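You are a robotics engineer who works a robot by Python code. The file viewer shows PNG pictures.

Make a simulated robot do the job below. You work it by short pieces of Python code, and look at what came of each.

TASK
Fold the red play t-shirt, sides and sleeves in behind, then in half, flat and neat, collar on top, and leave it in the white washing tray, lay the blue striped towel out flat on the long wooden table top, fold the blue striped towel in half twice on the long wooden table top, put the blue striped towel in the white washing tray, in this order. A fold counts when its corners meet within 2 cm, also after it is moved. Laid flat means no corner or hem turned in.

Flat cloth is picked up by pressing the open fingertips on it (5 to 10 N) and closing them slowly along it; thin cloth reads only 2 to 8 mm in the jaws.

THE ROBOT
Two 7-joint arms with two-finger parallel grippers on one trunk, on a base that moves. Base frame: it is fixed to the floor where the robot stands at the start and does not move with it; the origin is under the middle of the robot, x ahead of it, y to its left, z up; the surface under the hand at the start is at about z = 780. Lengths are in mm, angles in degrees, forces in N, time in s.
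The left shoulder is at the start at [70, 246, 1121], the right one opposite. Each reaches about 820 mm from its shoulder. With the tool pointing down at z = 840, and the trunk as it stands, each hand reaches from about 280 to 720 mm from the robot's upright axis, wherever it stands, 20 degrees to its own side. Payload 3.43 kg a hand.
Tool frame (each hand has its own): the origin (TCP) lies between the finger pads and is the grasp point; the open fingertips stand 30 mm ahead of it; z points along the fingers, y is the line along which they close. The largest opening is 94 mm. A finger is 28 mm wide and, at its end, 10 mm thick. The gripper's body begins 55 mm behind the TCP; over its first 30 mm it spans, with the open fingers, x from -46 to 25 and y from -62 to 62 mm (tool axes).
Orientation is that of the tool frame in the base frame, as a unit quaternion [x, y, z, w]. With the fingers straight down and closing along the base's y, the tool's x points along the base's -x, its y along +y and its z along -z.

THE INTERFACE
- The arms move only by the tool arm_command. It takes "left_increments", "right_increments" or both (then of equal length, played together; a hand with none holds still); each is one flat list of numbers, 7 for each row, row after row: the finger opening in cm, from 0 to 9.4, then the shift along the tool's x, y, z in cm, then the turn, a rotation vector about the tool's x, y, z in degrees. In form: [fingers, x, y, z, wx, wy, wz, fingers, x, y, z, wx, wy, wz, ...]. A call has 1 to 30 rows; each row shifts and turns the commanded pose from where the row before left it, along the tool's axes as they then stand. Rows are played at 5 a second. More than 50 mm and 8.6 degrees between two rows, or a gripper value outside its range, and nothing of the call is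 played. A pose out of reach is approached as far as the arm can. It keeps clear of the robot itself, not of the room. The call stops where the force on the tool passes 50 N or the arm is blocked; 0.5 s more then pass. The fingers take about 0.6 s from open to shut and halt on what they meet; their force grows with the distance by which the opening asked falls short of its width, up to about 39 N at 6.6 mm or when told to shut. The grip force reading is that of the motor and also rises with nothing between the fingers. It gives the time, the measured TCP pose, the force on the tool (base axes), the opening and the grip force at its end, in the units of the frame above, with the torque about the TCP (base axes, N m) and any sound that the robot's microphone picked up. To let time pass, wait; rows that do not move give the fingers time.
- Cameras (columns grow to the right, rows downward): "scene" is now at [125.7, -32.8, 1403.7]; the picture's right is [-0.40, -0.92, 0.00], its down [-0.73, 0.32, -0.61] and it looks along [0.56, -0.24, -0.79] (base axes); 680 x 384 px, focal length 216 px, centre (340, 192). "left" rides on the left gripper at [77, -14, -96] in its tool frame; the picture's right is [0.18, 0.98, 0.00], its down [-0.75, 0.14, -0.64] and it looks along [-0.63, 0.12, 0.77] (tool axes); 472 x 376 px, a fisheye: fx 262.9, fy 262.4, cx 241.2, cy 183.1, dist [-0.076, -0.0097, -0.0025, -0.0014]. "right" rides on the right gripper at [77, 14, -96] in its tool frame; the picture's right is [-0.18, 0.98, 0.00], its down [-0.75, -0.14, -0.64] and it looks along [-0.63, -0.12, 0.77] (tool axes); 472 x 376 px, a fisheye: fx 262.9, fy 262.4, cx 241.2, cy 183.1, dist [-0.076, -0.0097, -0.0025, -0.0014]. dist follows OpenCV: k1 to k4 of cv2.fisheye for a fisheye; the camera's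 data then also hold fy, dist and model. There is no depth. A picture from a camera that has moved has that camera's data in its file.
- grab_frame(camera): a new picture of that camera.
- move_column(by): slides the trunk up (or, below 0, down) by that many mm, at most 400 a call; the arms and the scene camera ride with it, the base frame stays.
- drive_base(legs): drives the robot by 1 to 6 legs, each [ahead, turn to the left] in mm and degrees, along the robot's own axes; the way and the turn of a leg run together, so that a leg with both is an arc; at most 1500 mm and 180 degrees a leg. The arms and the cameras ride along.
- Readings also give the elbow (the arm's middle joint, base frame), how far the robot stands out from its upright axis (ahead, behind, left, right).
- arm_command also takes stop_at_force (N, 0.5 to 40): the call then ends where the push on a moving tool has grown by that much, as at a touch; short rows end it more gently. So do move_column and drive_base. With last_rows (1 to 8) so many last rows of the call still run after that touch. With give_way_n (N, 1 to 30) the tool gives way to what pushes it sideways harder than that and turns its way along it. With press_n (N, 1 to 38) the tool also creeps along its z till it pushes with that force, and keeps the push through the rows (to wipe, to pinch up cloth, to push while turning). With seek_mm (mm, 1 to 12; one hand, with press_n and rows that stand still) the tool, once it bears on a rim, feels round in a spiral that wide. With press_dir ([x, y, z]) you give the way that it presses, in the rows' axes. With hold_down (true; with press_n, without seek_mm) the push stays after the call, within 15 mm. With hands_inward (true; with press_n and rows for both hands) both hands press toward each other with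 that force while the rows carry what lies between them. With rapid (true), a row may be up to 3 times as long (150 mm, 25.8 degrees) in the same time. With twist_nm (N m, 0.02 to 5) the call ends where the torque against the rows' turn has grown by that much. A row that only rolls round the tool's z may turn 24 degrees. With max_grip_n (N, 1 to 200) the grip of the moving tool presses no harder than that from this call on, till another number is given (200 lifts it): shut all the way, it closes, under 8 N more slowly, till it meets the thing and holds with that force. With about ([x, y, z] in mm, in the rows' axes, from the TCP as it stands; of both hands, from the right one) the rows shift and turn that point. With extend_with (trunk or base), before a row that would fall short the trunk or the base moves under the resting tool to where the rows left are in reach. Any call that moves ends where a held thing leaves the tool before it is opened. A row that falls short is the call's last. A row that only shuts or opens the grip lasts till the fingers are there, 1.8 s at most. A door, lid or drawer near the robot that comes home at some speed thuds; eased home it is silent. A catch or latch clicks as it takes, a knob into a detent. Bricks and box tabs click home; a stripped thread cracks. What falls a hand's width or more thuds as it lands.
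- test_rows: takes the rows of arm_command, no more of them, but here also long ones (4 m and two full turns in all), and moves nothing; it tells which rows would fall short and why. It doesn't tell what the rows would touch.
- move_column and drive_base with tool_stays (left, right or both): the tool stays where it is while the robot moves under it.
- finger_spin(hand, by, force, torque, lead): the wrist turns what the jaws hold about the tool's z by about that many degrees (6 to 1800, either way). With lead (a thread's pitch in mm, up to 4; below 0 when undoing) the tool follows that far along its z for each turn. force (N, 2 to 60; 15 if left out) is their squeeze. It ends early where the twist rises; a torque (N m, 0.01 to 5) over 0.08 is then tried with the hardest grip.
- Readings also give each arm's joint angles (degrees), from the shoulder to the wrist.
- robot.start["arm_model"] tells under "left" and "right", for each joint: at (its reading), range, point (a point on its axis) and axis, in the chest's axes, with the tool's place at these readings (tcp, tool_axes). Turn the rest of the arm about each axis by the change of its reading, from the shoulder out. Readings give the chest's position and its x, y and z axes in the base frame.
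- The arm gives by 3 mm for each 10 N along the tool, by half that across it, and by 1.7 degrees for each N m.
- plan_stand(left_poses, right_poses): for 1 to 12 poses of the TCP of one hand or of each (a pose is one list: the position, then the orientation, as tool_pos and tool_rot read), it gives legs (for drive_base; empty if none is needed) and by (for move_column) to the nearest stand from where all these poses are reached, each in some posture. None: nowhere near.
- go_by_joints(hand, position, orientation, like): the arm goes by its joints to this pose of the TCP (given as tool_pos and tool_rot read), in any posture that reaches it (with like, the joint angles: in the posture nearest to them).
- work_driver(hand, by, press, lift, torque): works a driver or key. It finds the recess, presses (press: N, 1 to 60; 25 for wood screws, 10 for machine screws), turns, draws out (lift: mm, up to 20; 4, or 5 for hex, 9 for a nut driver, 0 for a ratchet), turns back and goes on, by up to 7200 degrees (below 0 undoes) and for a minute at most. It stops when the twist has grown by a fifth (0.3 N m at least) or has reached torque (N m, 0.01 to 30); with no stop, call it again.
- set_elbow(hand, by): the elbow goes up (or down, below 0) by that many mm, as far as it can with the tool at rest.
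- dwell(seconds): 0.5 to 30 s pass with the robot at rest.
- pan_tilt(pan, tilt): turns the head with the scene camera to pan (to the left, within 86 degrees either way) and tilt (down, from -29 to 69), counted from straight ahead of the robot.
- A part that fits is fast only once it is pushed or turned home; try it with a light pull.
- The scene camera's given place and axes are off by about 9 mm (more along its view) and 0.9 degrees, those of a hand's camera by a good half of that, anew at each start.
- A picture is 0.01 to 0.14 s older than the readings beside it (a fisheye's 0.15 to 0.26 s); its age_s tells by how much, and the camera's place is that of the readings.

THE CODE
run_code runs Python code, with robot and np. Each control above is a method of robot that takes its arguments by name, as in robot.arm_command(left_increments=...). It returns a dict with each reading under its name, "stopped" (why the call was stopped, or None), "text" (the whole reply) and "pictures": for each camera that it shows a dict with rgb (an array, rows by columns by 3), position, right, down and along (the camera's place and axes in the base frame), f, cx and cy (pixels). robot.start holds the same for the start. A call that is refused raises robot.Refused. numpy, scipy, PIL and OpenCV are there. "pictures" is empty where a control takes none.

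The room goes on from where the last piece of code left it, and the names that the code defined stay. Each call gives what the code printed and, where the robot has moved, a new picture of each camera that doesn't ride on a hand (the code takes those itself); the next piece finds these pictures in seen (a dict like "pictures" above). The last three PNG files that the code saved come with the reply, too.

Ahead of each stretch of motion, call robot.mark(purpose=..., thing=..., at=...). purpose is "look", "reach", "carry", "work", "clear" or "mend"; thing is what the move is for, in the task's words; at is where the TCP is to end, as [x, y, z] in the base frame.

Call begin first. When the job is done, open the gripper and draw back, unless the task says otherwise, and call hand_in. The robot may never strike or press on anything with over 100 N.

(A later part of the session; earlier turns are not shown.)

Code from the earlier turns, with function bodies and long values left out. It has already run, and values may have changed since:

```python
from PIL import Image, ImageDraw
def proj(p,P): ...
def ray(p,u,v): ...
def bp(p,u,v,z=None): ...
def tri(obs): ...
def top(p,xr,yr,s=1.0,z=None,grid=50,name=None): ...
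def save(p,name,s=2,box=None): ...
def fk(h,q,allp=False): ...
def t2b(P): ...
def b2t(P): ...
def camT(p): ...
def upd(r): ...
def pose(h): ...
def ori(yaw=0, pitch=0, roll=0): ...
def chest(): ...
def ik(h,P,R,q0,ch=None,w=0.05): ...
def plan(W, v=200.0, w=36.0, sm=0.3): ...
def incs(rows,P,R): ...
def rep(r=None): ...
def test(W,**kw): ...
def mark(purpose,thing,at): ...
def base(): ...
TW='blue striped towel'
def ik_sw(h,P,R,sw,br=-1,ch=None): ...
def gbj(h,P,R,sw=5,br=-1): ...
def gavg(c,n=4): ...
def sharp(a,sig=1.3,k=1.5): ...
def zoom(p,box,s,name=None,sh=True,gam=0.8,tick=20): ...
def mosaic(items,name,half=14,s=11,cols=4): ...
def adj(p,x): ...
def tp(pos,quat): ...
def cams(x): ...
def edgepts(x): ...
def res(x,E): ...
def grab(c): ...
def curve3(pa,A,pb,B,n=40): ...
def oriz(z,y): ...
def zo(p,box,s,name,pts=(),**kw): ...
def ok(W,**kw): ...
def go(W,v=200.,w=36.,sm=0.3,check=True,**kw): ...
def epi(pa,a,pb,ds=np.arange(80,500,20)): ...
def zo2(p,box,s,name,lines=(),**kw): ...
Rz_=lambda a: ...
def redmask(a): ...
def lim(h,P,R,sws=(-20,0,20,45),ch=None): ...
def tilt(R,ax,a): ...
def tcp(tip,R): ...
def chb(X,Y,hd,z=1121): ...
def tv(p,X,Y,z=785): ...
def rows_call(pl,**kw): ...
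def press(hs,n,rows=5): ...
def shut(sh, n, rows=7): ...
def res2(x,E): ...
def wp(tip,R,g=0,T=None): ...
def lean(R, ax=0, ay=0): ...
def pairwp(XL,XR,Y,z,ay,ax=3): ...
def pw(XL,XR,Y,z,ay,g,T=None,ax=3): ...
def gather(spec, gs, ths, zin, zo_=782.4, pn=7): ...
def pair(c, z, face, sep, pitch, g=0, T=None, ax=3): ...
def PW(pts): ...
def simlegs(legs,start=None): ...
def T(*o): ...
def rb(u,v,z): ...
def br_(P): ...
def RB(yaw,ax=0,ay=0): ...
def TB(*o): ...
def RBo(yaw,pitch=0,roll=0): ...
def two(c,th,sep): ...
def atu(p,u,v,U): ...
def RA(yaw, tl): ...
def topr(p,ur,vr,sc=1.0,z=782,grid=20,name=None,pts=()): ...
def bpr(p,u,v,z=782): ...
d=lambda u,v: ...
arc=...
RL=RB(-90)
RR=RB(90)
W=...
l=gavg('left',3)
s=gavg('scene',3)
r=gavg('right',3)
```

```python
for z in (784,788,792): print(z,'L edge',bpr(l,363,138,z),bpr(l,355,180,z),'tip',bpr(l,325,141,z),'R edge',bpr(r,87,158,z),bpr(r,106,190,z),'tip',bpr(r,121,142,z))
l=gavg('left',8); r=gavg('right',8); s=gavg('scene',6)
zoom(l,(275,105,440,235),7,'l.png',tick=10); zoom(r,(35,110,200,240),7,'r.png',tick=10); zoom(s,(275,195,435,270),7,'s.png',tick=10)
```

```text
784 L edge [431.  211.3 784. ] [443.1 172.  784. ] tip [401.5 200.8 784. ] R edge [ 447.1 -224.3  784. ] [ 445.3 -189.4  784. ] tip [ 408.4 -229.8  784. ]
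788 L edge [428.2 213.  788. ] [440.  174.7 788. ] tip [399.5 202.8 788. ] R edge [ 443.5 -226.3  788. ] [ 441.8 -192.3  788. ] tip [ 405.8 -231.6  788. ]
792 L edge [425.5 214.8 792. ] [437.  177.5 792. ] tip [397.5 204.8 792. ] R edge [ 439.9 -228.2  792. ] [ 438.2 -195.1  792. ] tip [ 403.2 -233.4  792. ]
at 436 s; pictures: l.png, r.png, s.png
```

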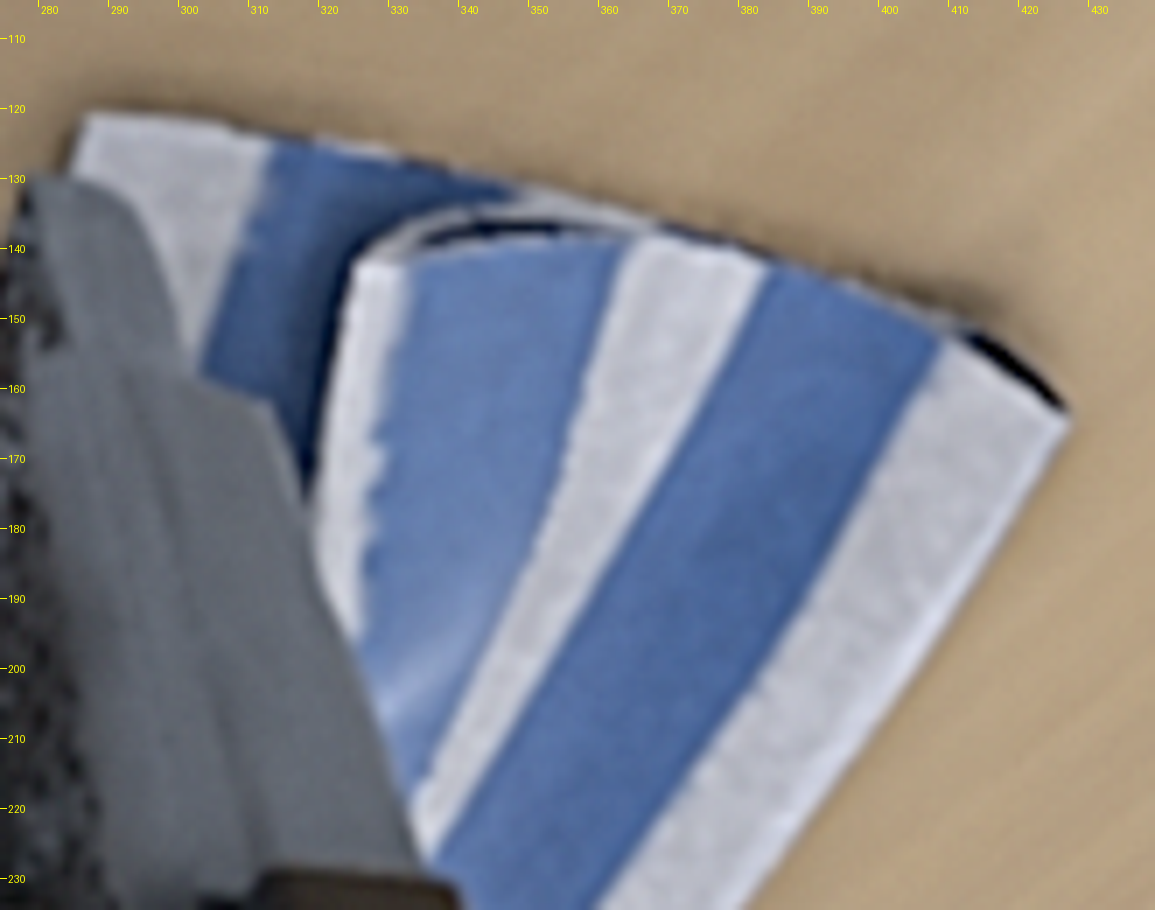

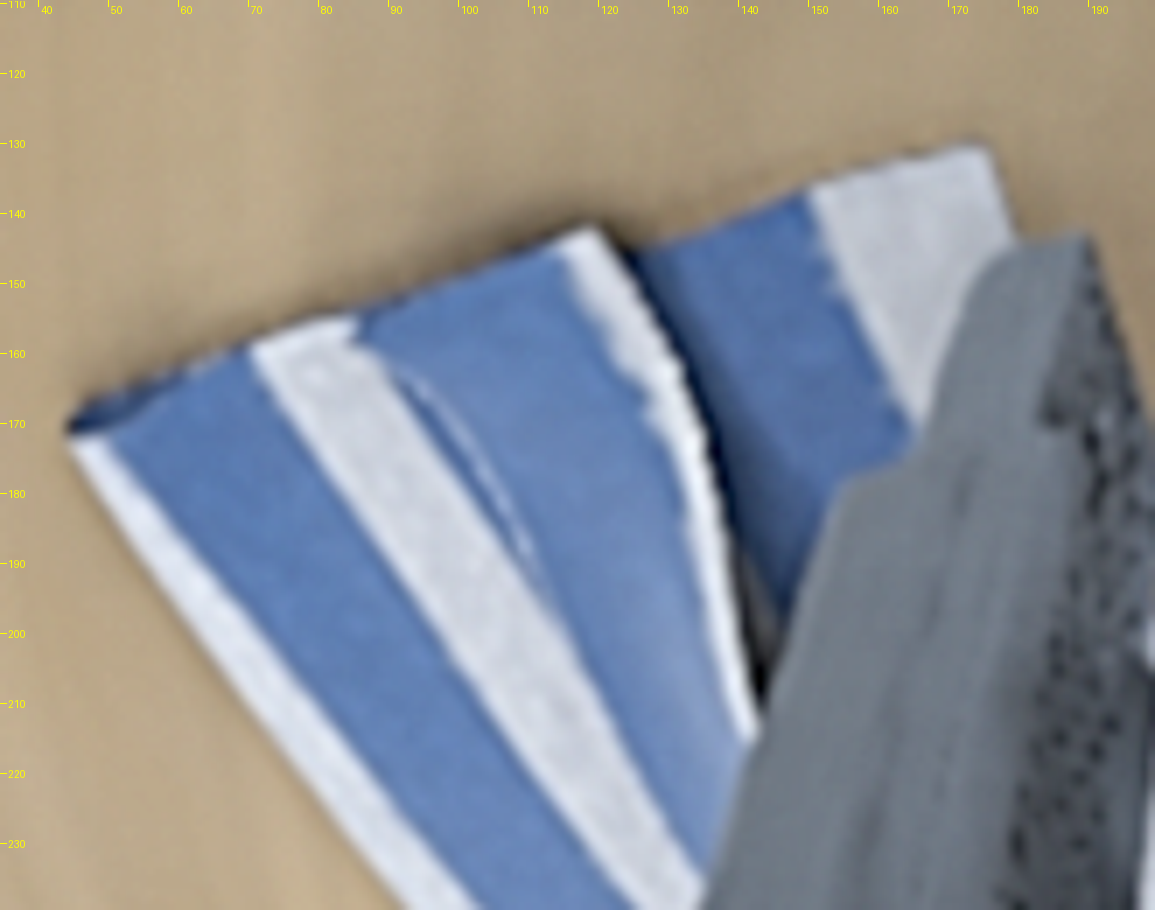

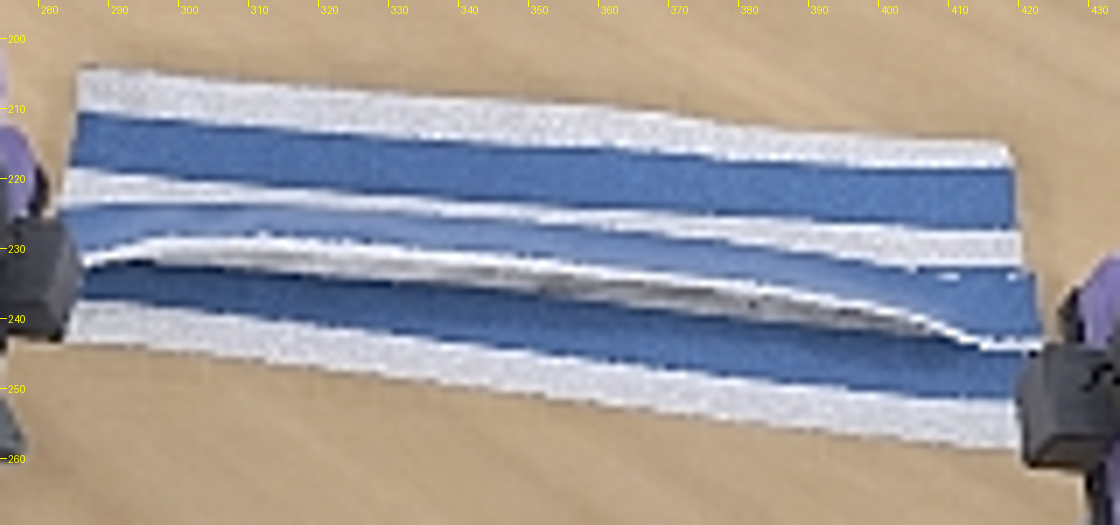

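```python
g=70
def fp(u,v,z,R,T=None,g=70): return wp(rb(u-g/2,v,z),R,g,T)   # u = inner face of the far finger
W={'left':[fp(420,170,830,RL),fp(453,140,812,RL),fp(453,140,785.6,RL,0.7)],'right':[fp(420,-185,830,RR),fp(453,-150,812,RR),fp(453,-150,785,RR,0.7)]}
mark('mend',TW,W['left'][-1][0])
go(W,v=130)
l=grab('left'); r=grab('right')
Image.fromarray(np.hstack([np.array(zoom(l,(150,40,390,230),2.6)),np.array(zoom(r,(80,40,320,230),2.6))])).save('r.png')
W={'left':[fp(402,140,785.6,RL,1.1)],'right':[fp(400,-150,785,RR,1.1)]}
go(W,v=60)
l=gavg('left',3); s=gavg('scene',3); r=gavg('right',3)
topr(s,(320,600),(-260,260),2.2,name='s.png'); Image.fromarray(np.hstack([np.array(zoom(l,(170,40,410,230),2.6)),np.array(zoom(r,(60,40,300,230),2.6))])).save('l.png')
```

```text
left [137.1 169.1 815.7] z [0.0, 0.0, -1.0] y [0.87, 0.49, 0.0] open 69.9 grip 0.1 F [-0.5  0.4  0.5] q [86, 46, 75, 115, -74, -89, 7] el [-123.8  360.7 1097. ]
right [280.7 -82.6 815.3] z [-0.0, 0.0, -1.0] y [-0.87, -0.49, -0.0] open 69.9 grip 0.1 F [0.5 0.4 0.3] q [116, 34, 42, 116, -67, -61, -3] el [ 299.1 -349.3 1209. ]
left [ 92.3 144.  815.7] z [-0.0, -0.0, -1.0] y [0.87, 0.5, -0.0] open 69.9 grip 0.1 F [0.3 0.1 0. ] q [86, 49, 73, 126, -78, -90, 15] el [-141.5  366.6 1098. ]
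right [ 234.1 -109.1  815.1] z [-0.0, 0.0, -1.0] y [-0.87, -0.49, -0.0] open 69.9 grip 0.0 F [0.8 0.1 0.2] q [120, 35, 38, 127, -74, -57, 6] el [ 294.5 -358.1 1223. ]
at 441 s; pictures: scene, r.png, s.png, l.png
```

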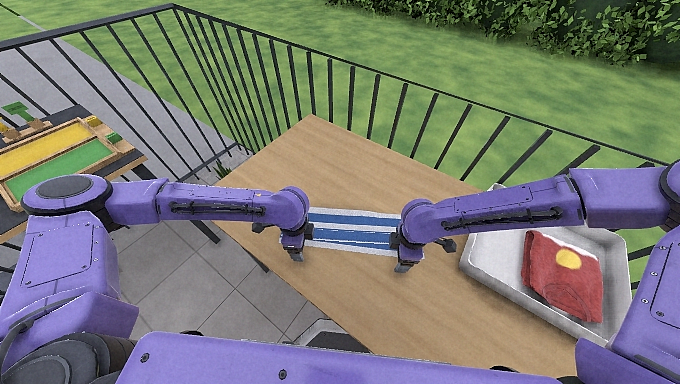

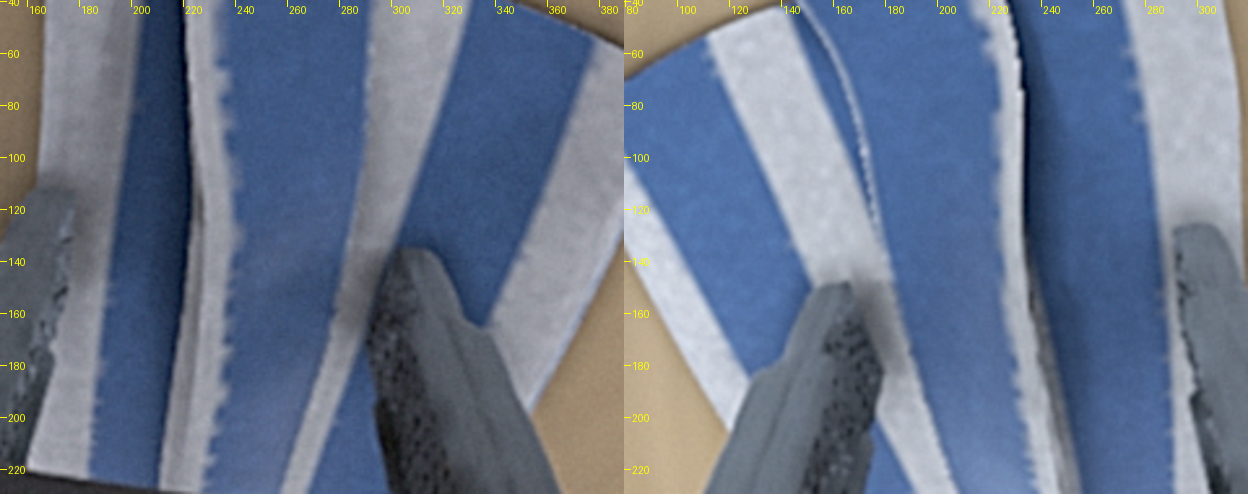

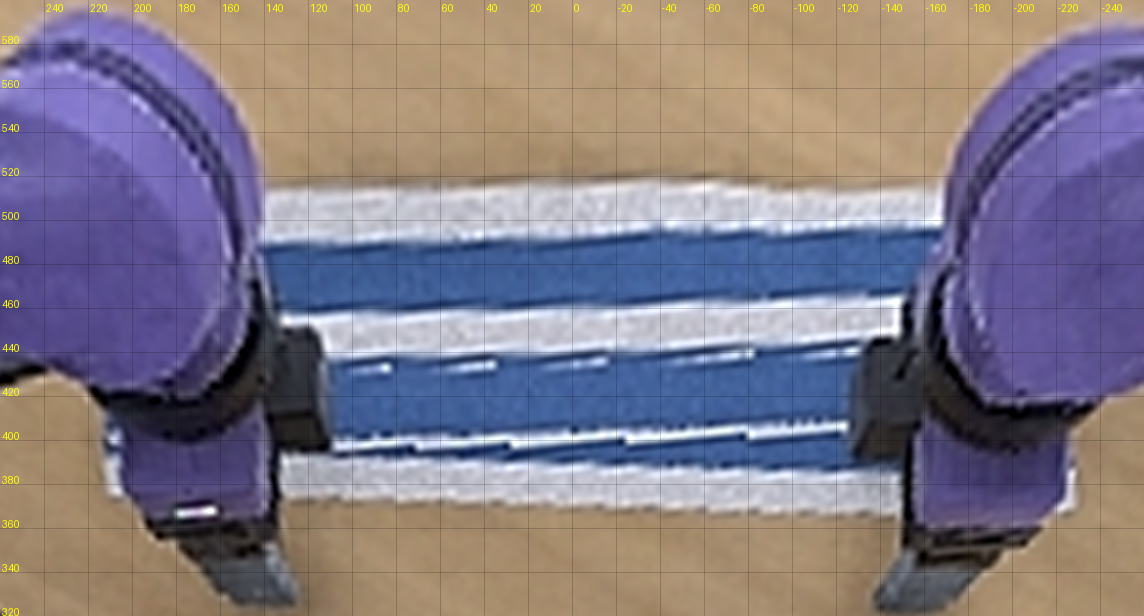

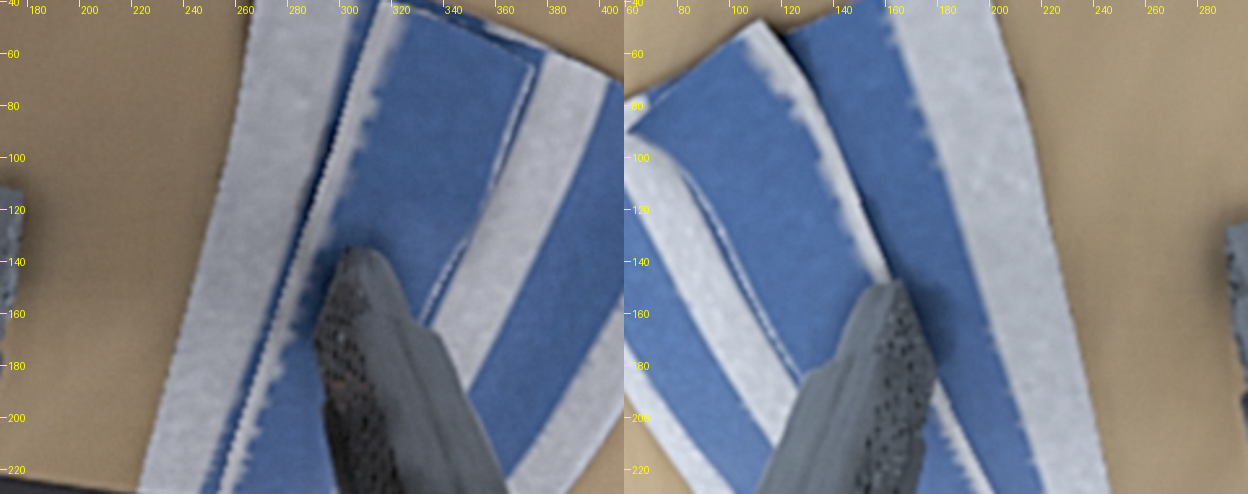

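```python
R0=RB(0)
W={'left':[wp(rb(367,140,812),RL,66,0.5),wp(rb(378,165,835),RB(-45),52),wp(rb(378,175,825),R0,45)],
   'right':[wp(rb(365,-150,812),RR,66,0.5),wp(rb(380,-180,835),RB(45),52),wp(rb(381,-192,825),R0,45)]}
for h in W: lim(h,*W[h][-1][:2]); lim(h,tcp(rb(680,160 if h=='left' else -170,1085),RB(0,15)),RB(0,15))
mark('mend',TW,rb(378,175,812))
go(W,v=130,w=42)
l=gavg('left',3); s=gavg('scene',3); r=gavg('right',3)
topr(s,(320,600),(-260,260),2.2,name='s.png')
Image.fromarray(np.hstack([np.array(topr(l,(340,530),(110,240),4.5,grid=10)),np.array(topr(r,(340,530),(-255,-125),4.5,grid=10))])).save('l.png')
```

```text
left [85.0, 180.0, 855.0] sw-20: e0 m16(j4) el[-200, 354, 1005] | sw0: e0 m16(j4) el[-184, 375, 1093] | sw20: e0 m16(j4) el[-160, 366, 1180] | sw45: e0 m16(j4) el[-121, 313, 1274]
left [348.0, 313.0, 1114.0] sw-20: e0 m34(j3) el[-5, 274, 1168] | sw0: e0 m41(j2) el[-17, 277, 1202] | sw20: e0 m40(j2) el[-24, 267, 1236] | sw45: e0 m34(j2) el[-26, 241, 1272]
right [269.0, -137.0, 855.0] sw-20: e0 m16(j4) el[255, -470, 1005] | sw0: e0 m16(j4) el[281, -469, 1093] | sw20: e0 m16(j4) el[287, -444, 1181] | sw45: e0 m16(j4) el[265, -382, 1275]
right [511.0, 26.0, 1114.0] sw-20: e0 m34(j3) el[297, -256, 1167] | sw0: e0 m43(j2) el[292, -268, 1202] | sw20: e0 m42(j2) el[280, -269, 1237] | sw45: e0 m36(j2) el[255, -257, 1274]
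left [ 84.9 179.7 855.1] z [0.0, 0.0, -1.0] y [-0.5, 0.87, 0.0] open 45.0 grip 0.0 F [-0.4 -0.2  0.8] q [99, 56, 67, 128, -70, -89, 98] el [-172.4  374.6 1138. ]
right [ 269.7 -137.2  855.4] z [0.0, -0.0, -1.0] y [-0.5, 0.87, -0.0] open 44.7 grip 0.1 F [0.  0.3 0.3] q [138, 32, 24, 128, -59, -49, 77] el [ 258.3 -369.8 1288. ]
at 445 s; pictures: scene, s.png, l.png
```

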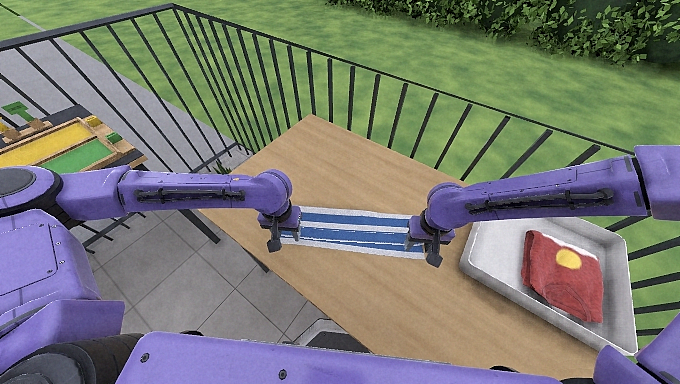

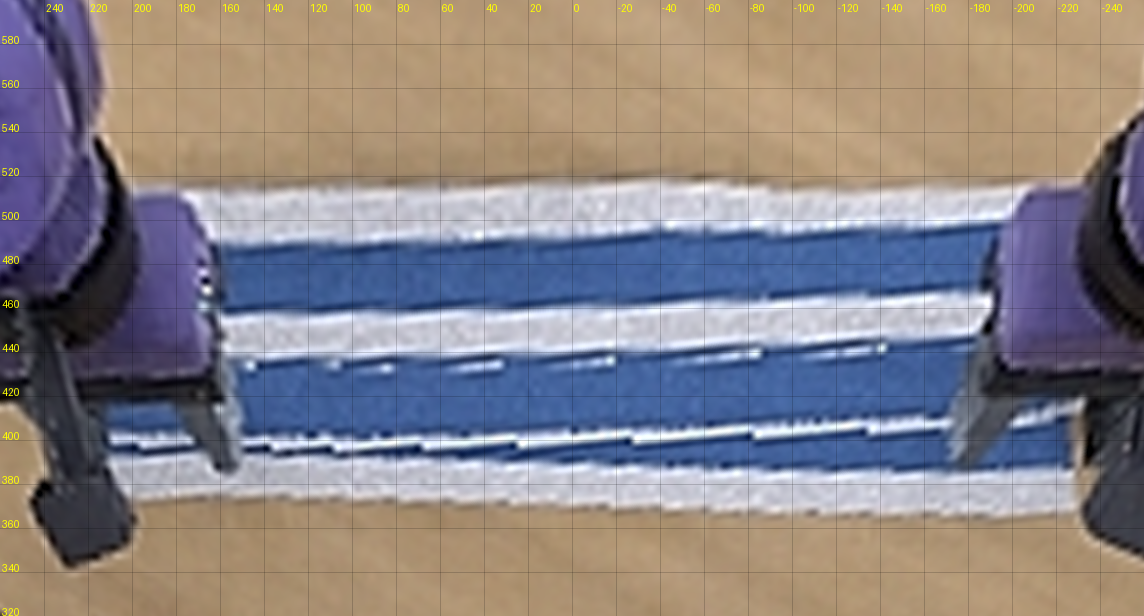

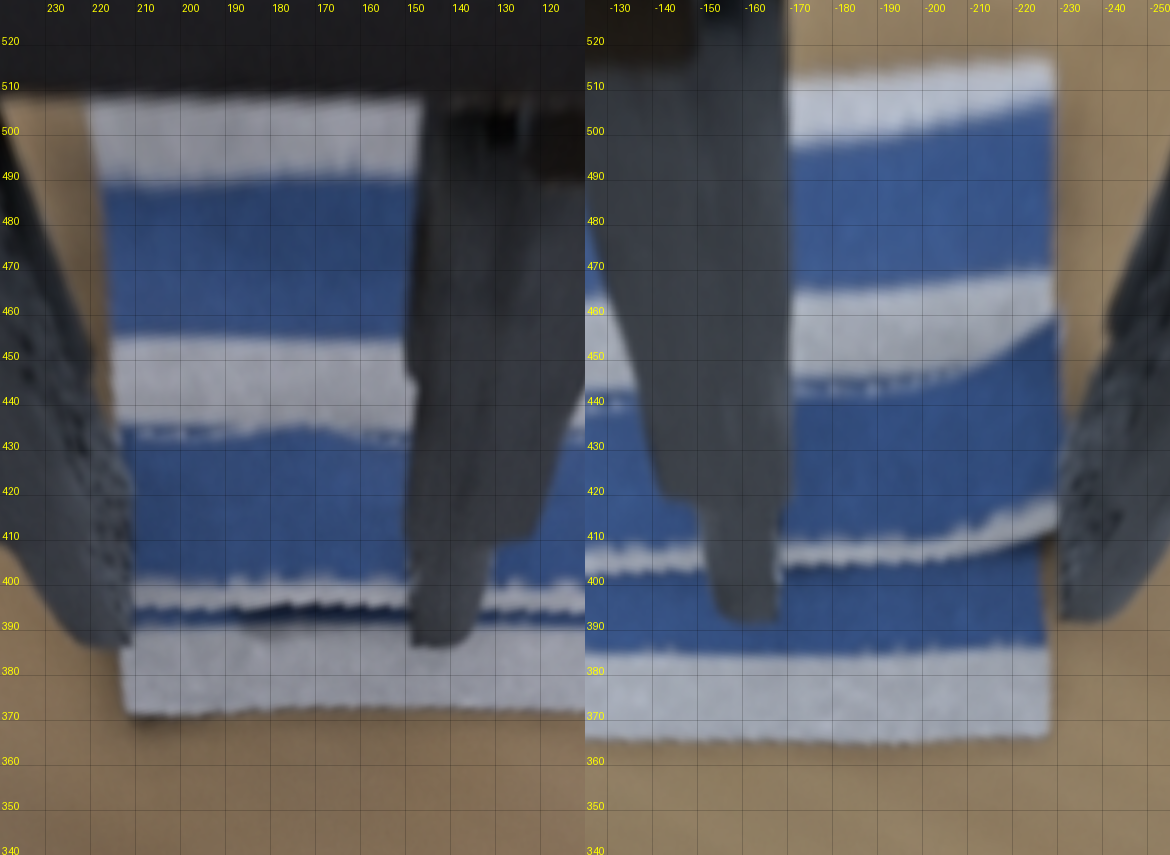

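```python
mark('mend',TW,rb(376,175,812))
go({'left':[wp(rb(376,175,800),R0,45),wp(rb(376,175,784.5),R0,45,0.4)],'right':[wp(rb(379,-191,800),R0,45),wp(rb(379,-191,784),R0,45,0.4)]},v=90,quiet=True)
press(['left','right'],8,6)
shut({'left':d(0,-21),'right':d(0,21)},8,10)
print(br_(pose('left')[0]).round(1),br_(pose('right')[0]).round(1))
l=gavg('left',3); s=gavg('scene',3); r=gavg('right',3)
topr(s,(320,600),(-260,260),2.2,name='s.png'); Image.fromarray(np.hstack([np.array(zoom(l,(140,70,340,230),3)),np.array(zoom(r,(130,70,330,230),3))])).save('l.png')
```

```text
left [ 82.8 179.1 812. ] z [0.01, 0.0, -1.0] y [-0.49, 0.87, -0.0] open 45.0 grip 0.0 F [-0.6  1.4  8.8] q [94, 54, 64, 126, -78, -83, 97] el [-164.5  372.9 1122. ]
right [ 266.8 -136.7  811.6] z [0.0, -0.0, -1.0] y [-0.5, 0.87, -0.0] open 44.7 grip 0.0 F [ 1.5 -1.   8.9] q [130, 28, 23, 126, -68, -42, 81] el [ 274.2 -340.5 1267. ]
left [ 93.2 161.4 812. ] z [0.0, 0.0, -1.0] y [-0.49, 0.87, 0.0] open 2.7 grip 9.2 F [-2.3  2.3  7.9] q [94, 49, 64, 124, -77, -82, 100] el [-141.8  367.6 1124. ]
right [ 256.1 -119.6  811.6] z [0.01, -0.01, -1.0] y [-0.5, 0.87, -0.01] open 3.0 grip 7.7 F [ 1.  -2.3  6.7] q [129, 24, 25, 125, -67, -42, 84] el [ 271.6 -319.2 1269. ]
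[376.  154.5 812. ] [ 378.4 -170.3  811.6]
at 450 s; pictures: scene, s.png, l.png
```

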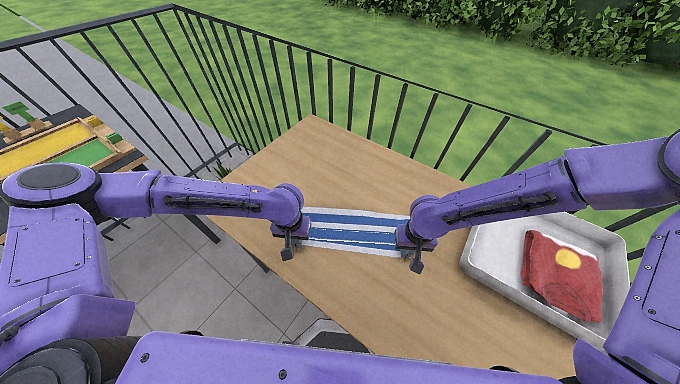

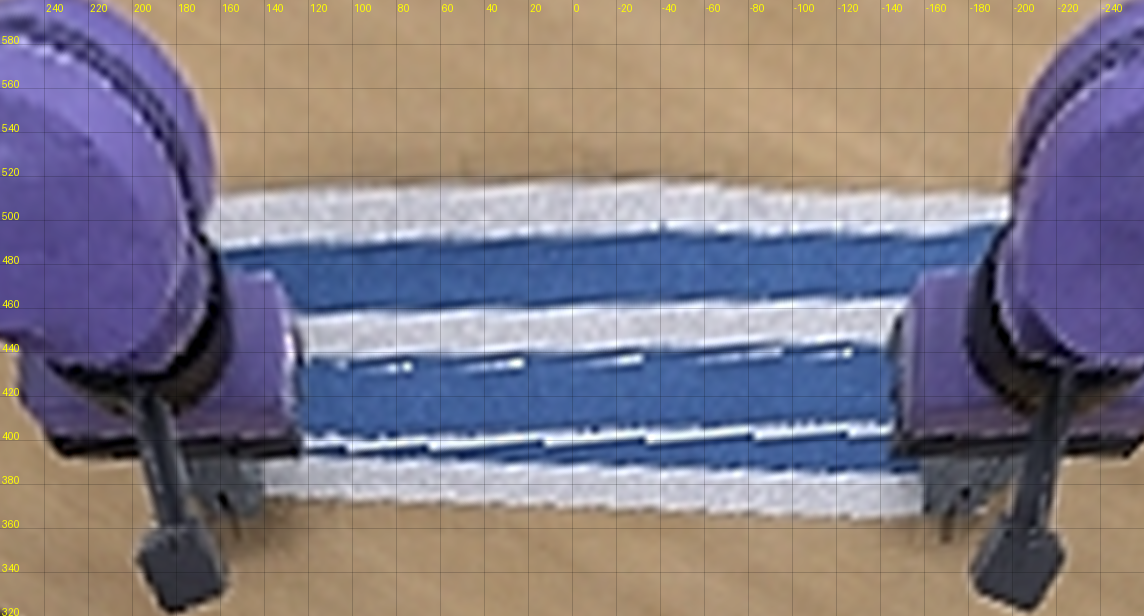

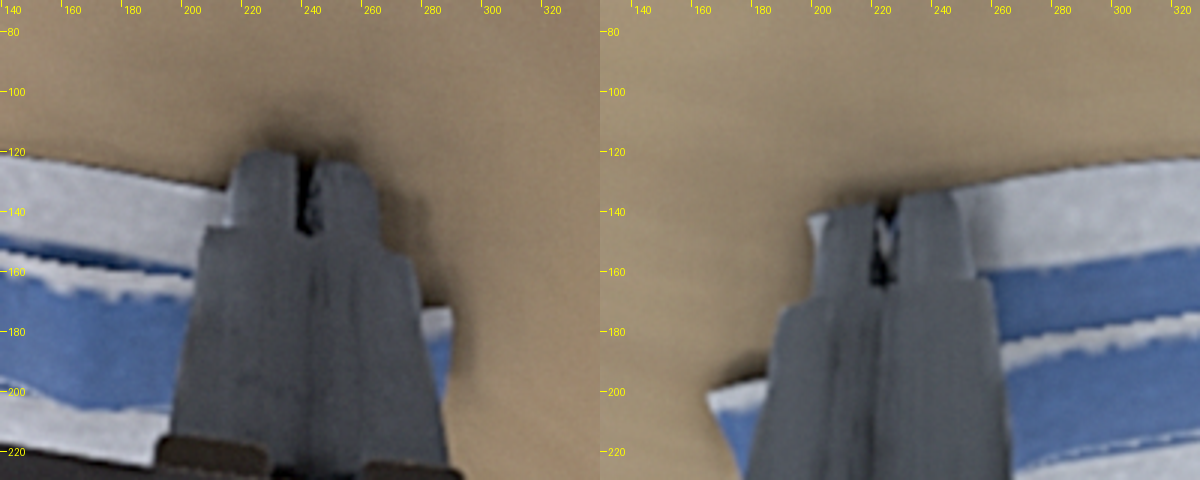

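```python
pts=[(378,815,0),(410,890,3),(490,1000,8),(600,1095,12),(680,1105,15)]
W={'left':[wp(rb(u,156,z),RB(0,p),0) for u,z,p in pts],'right':[wp(rb(u+2,-171,z),RB(0,p),0) for u,z,p in pts]}
mark('mend',TW,W['left'][-1][0])
go(W,v=170)
l=grab('left'); s=grab('scene'); r=grab('right')
zoom(s,(250,50,470,220),5,'s.png',tick=10); Image.fromarray(np.hstack([np.array(zoom(l,(0,0,472,240),1.5)),np.array(zoom(r,(0,0,472,240),1.5))])).save('l.png')
```

```text
left [ 349.3  311.6 1130.5] z [0.23, 0.12, -0.97] y [-0.49, 0.87, -0.01] open 2.7 grip 8.7 F [-0.8  0.4  0.6] q [113, 16, 81, 46, -44, -110, 65] el [ -17.5  264.5 1227. ]
right [ 516.4   25.1 1130. ] z [0.22, 0.13, -0.97] y [-0.49, 0.87, 0.01] open 3.0 grip 8.1 F [ 1.2 -0.4 -0.7] q [126, 11, 44, 46, -17, -95, 50] el [ 250.7 -247.2 1275. ]
at 456 s; pictures: scene, s.png, l.png
```

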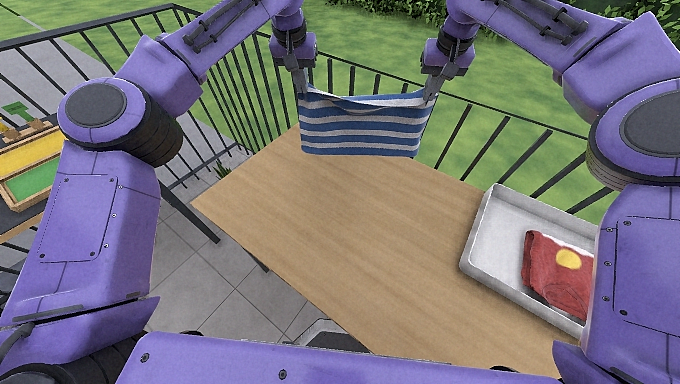

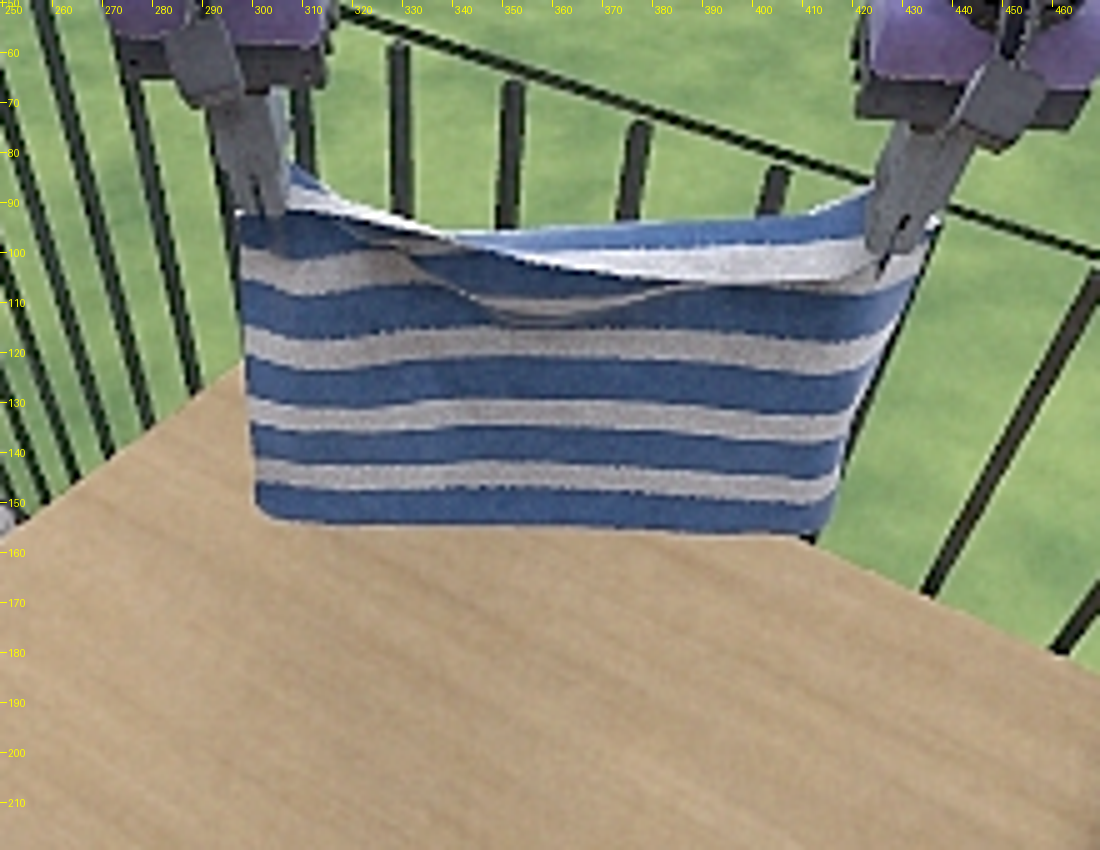

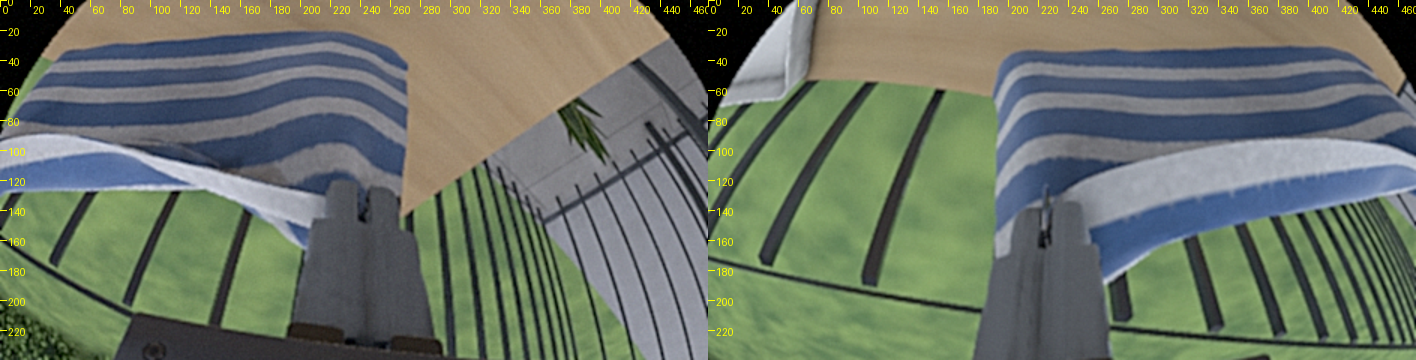

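```python
pts=[(682,1095,10,337),(666,1052,8,338),(580,968,5,338),(475,868,2,338),(402,807,0,338),(372,788,0,338)]
W={'left':[wp(rb(u,-4+sp/2,z),RB(0,p),0) for u,z,p,sp in pts],'right':[wp(rb(u+2,-4-sp/2,z),RB(0,p),0) for u,z,p,sp in pts]}
mark('mend',TW,W['left'][-1][0])
go(W,v=140)
l=gavg('left',2); s=gavg('scene',3); r=gavg('right',2)
topr(s,(320,700),(-260,260),2.2,name='s.png'); Image.fromarray(np.hstack([np.array(zoom(l,(0,60,380,240),1.8)),np.array(zoom(r,(90,60,470,240),1.8))])).save('l.png')
```

```text
left [ 84.4 168.  817.6] z [0.0, 0.0, -1.0] y [-0.5, 0.87, -0.0] open 2.7 grip 8.9 F [ 0.3 -0.2  0.4] q [95, 52, 64, 126, -77, -83, 100] el [-155.6  371.6 1126. ]
right [ 253.6 -123.9  817.9] z [0.0, 0.0, -1.0] y [-0.49, 0.87, 0.0] open 3.0 grip 7.7 F [1.  0.4 0.6] q [132, 23, 23, 127, -64, -39, 82] el [ 262.5 -316.9 1283. ]
at 461 s; pictures: scene, s.png, l.png
```

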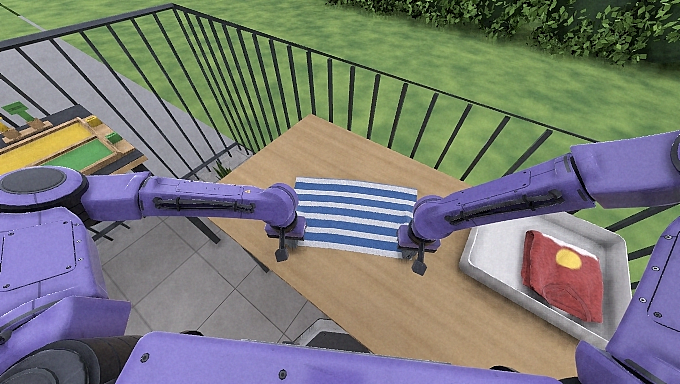

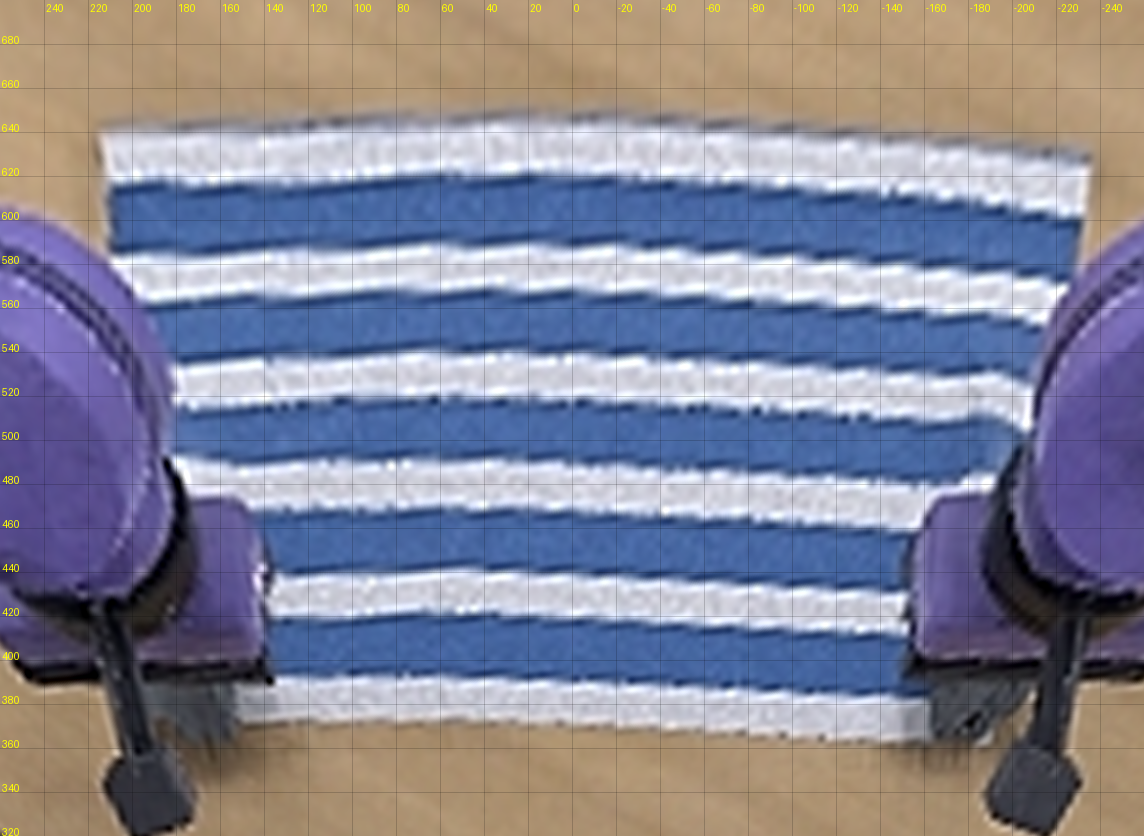

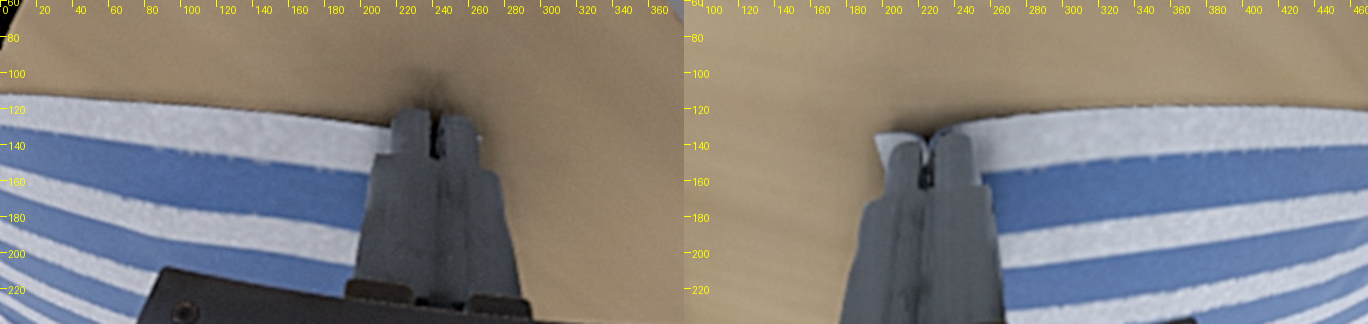

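```python
s=gavg('scene',10)
zoom(s,(285,165,430,215),9,'s.png',tick=10,gam=1.0)
l=gavg('left',4); r=gavg('right',4)
Image.fromarray(np.hstack([np.array(zoom(l,(0,150,140,330),4)),np.array(zoom(r,(340,150,472,330),4))])).save('l.png')
```

```text
at 461 s; pictures: s.png, l.png
```

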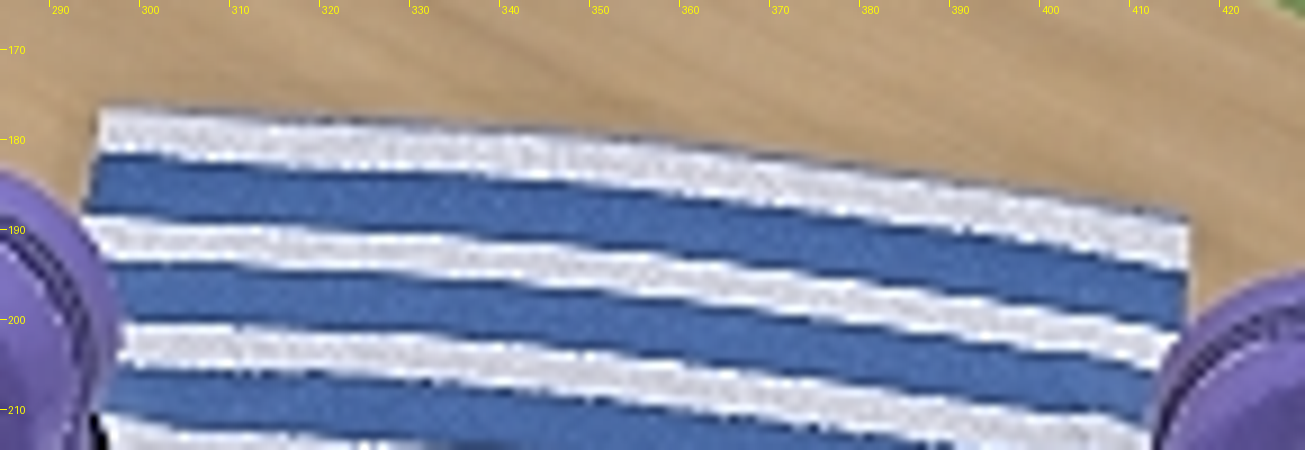

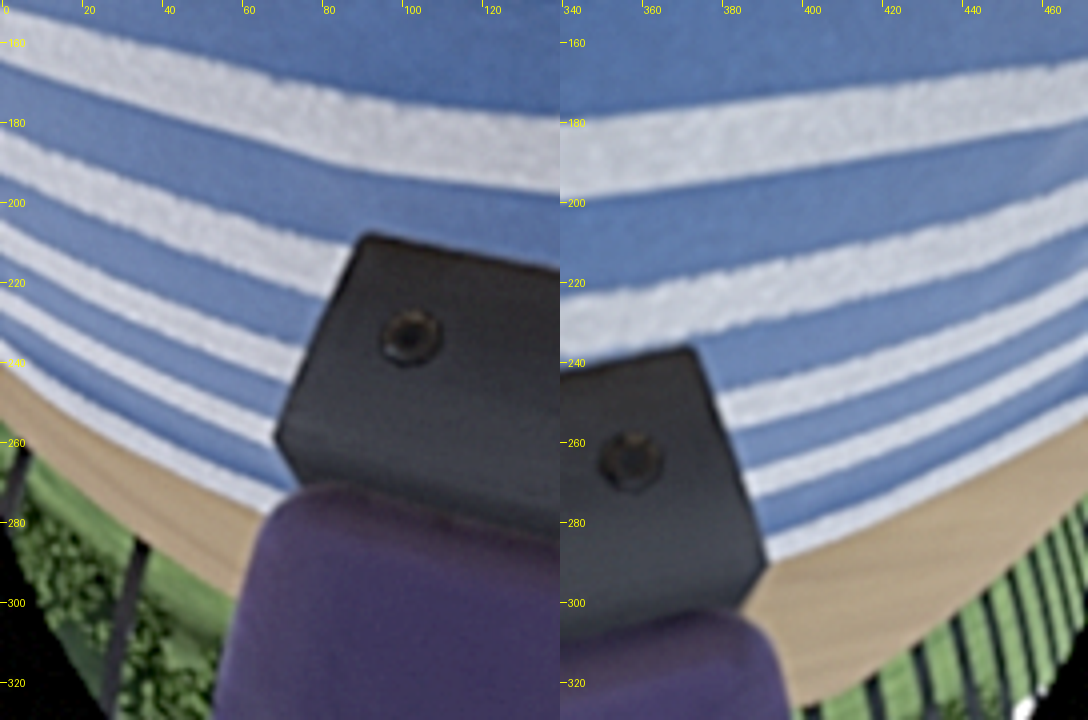

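```python
def unshut(sh,n,g=44,rows=7):
    pl={}
    for h,s_ in sh.items():
        P,R=pose(h); pl[h]=[(P+np.array(s_,float)*min(1,(i+1)/rows),R,4+(g-4)*min(1,(i+1)/rows)) for i in range(rows+1)]
    r=rows_call(pl,**({'press_n':n} if n else {})); rep(r); return r
mark('mend',TW,rb(372,186,812))
go({'left':[wp(rb(372,165,783),R0,0,0.3)],'right':[wp(rb(374,-173,782.5),R0,0,0.3)]},v=60,quiet=True)
press(['left','right'],4,4)
unshut({'left':d(0,20),'right':d(0,-20)},4)
print(br_(pose('left')[0]).round(1),br_(pose('right')[0]).round(1))
l=gavg('left',2); s=gavg('scene',3); r=gavg('right',2)
topr(s,(320,700),(-260,260),2.2,name='s.png'); Image.fromarray(np.hstack([np.array(zoom(l,(100,60,380,240),2.3)),np.array(zoom(r,(90,60,370,240),2.3))])).save('l.png')
```

```text
left [ 84.2 168.4 812.2] z [0.0, 0.0, -1.0] y [-0.49, 0.87, -0.0] open 2.7 grip 9.2 F [-0.4 -0.2  2.4] q [94, 52, 64, 126, -78, -83, 99] el [-155.6  371.6 1120. ]
right [ 253.5 -123.7  811.8] z [0.0, 0.0, -1.0] y [-0.5, 0.87, 0.0] open 3.0 grip 8.3 F [ 0.6 -0.6  3. ] q [131, 23, 24, 126, -66, -39, 82] el [ 266.3 -315.7 1277. ]
left [ 74.7 185.6 812.2] z [-0.0, -0.0, -1.0] y [-0.49, 0.87, 0.0] open 43.2 grip 0.0 F [ 0.4 -2.   3. ] q [94, 56, 63, 127, -78, -83, 96] el [-175.5  374.6 1121. ]
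right [ 262.7 -141.1  811.7] z [0.0, 0.0, -1.0] y [-0.49, 0.87, 0.0] open 43.8 grip 0.1 F [0.1 1.7 5.6] q [132, 25, 20, 127, -67, -38, 80] el [ 266.1 -331.5 1279. ]
[372.  184.7 812.2] [ 373.5 -192.3  811.7]
at 466 s; pictures: scene, s.png, l.png
```

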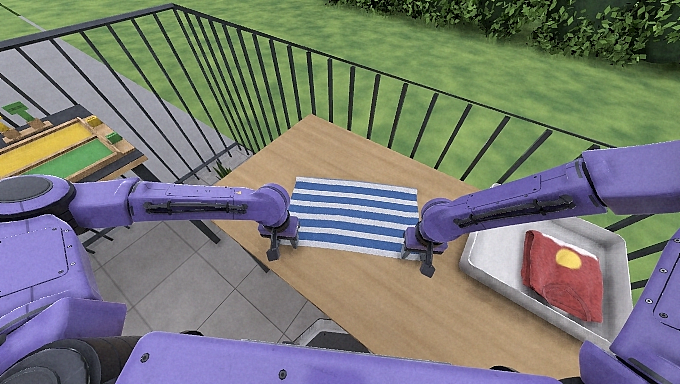

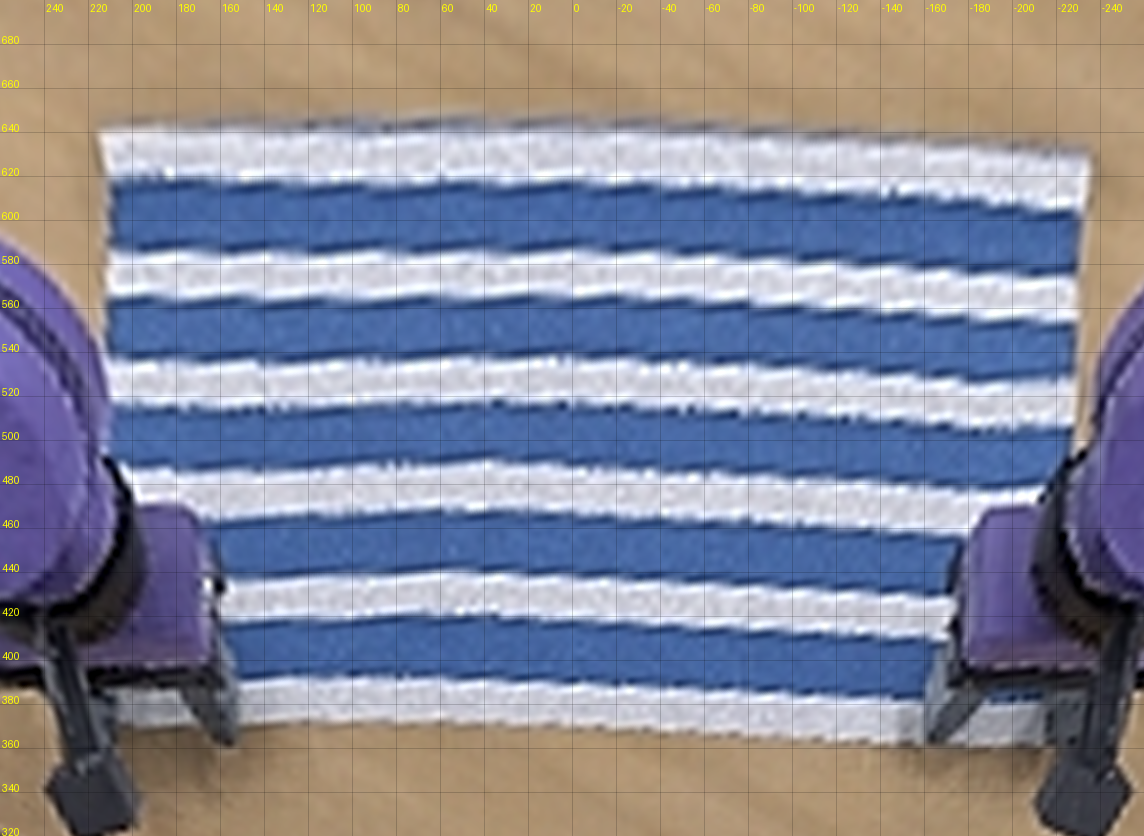

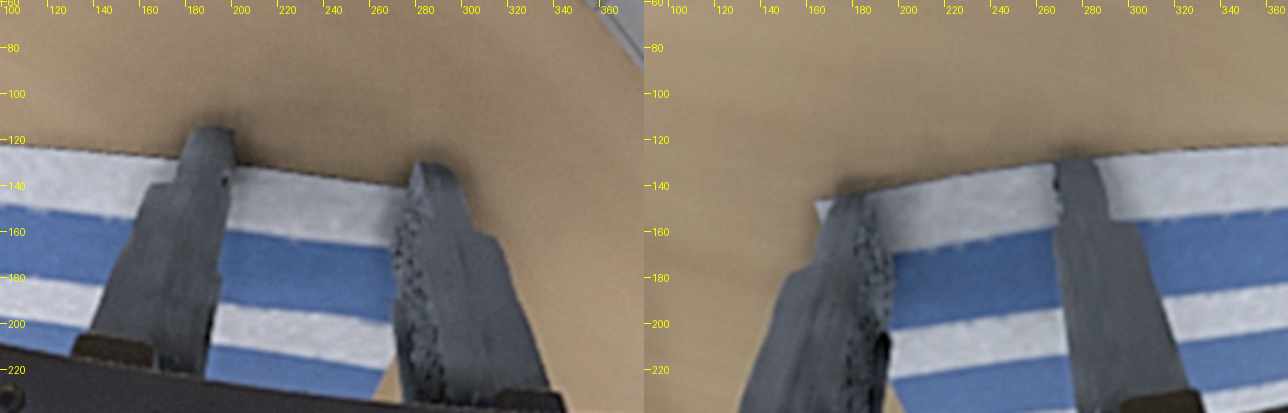

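```python
W={'left':[wp(rb(372,185,805),R0,44,0.4),wp(rb(445,195,850),RB(-45),44),wp(rb(513,194,835),RL,44)],
   'right':[wp(rb(373.5,-192,805),R0,44,0.4),wp(rb(442,-208,850),RB(45),44),wp(rb(504,-211,835),RR,44)]}
mark('reach',TW,rb(513,194,812))
go(W,v=160,w=42)
l=gavg('left',4); s=gavg('scene',3); r=gavg('right',4)
topr(s,(320,700),(-260,260),2.2,name='s.png')
Image.fromarray(np.hstack([np.array(topr(l,(340,680),(120,250),3,grid=10)),np.array(topr(r,(340,680),(-265,-135),3,grid=10))])).save('l.png')
Image.fromarray(np.hstack([np.array(zoom(l,(330,70,450,210),5,tick=10)),np.array(zoom(r,(20,70,140,210),5,tick=10))])).save('r.png')
```

```text
left [192.8 264.3 864. ] z [-0.0, 0.0, -1.0] y [0.87, 0.5, 0.0] open 43.5 grip 0.0 F [-0.8  0.3  0. ] q [91, 46, 79, 98, -62, -95, -9] el [-121.9  361.3 1118. ]
right [386.5 -92.4 862.6] z [-0.01, -0.01, -1.0] y [-0.87, -0.5, 0.01] open 44.1 grip 0.0 F [ 0.2 -0.5  0.8] q [118, 39, 44, 100, -51, -71, -23] el [ 296.9 -372.1 1212. ]
at 469 s; pictures: scene, s.png, l.png, r.png
```

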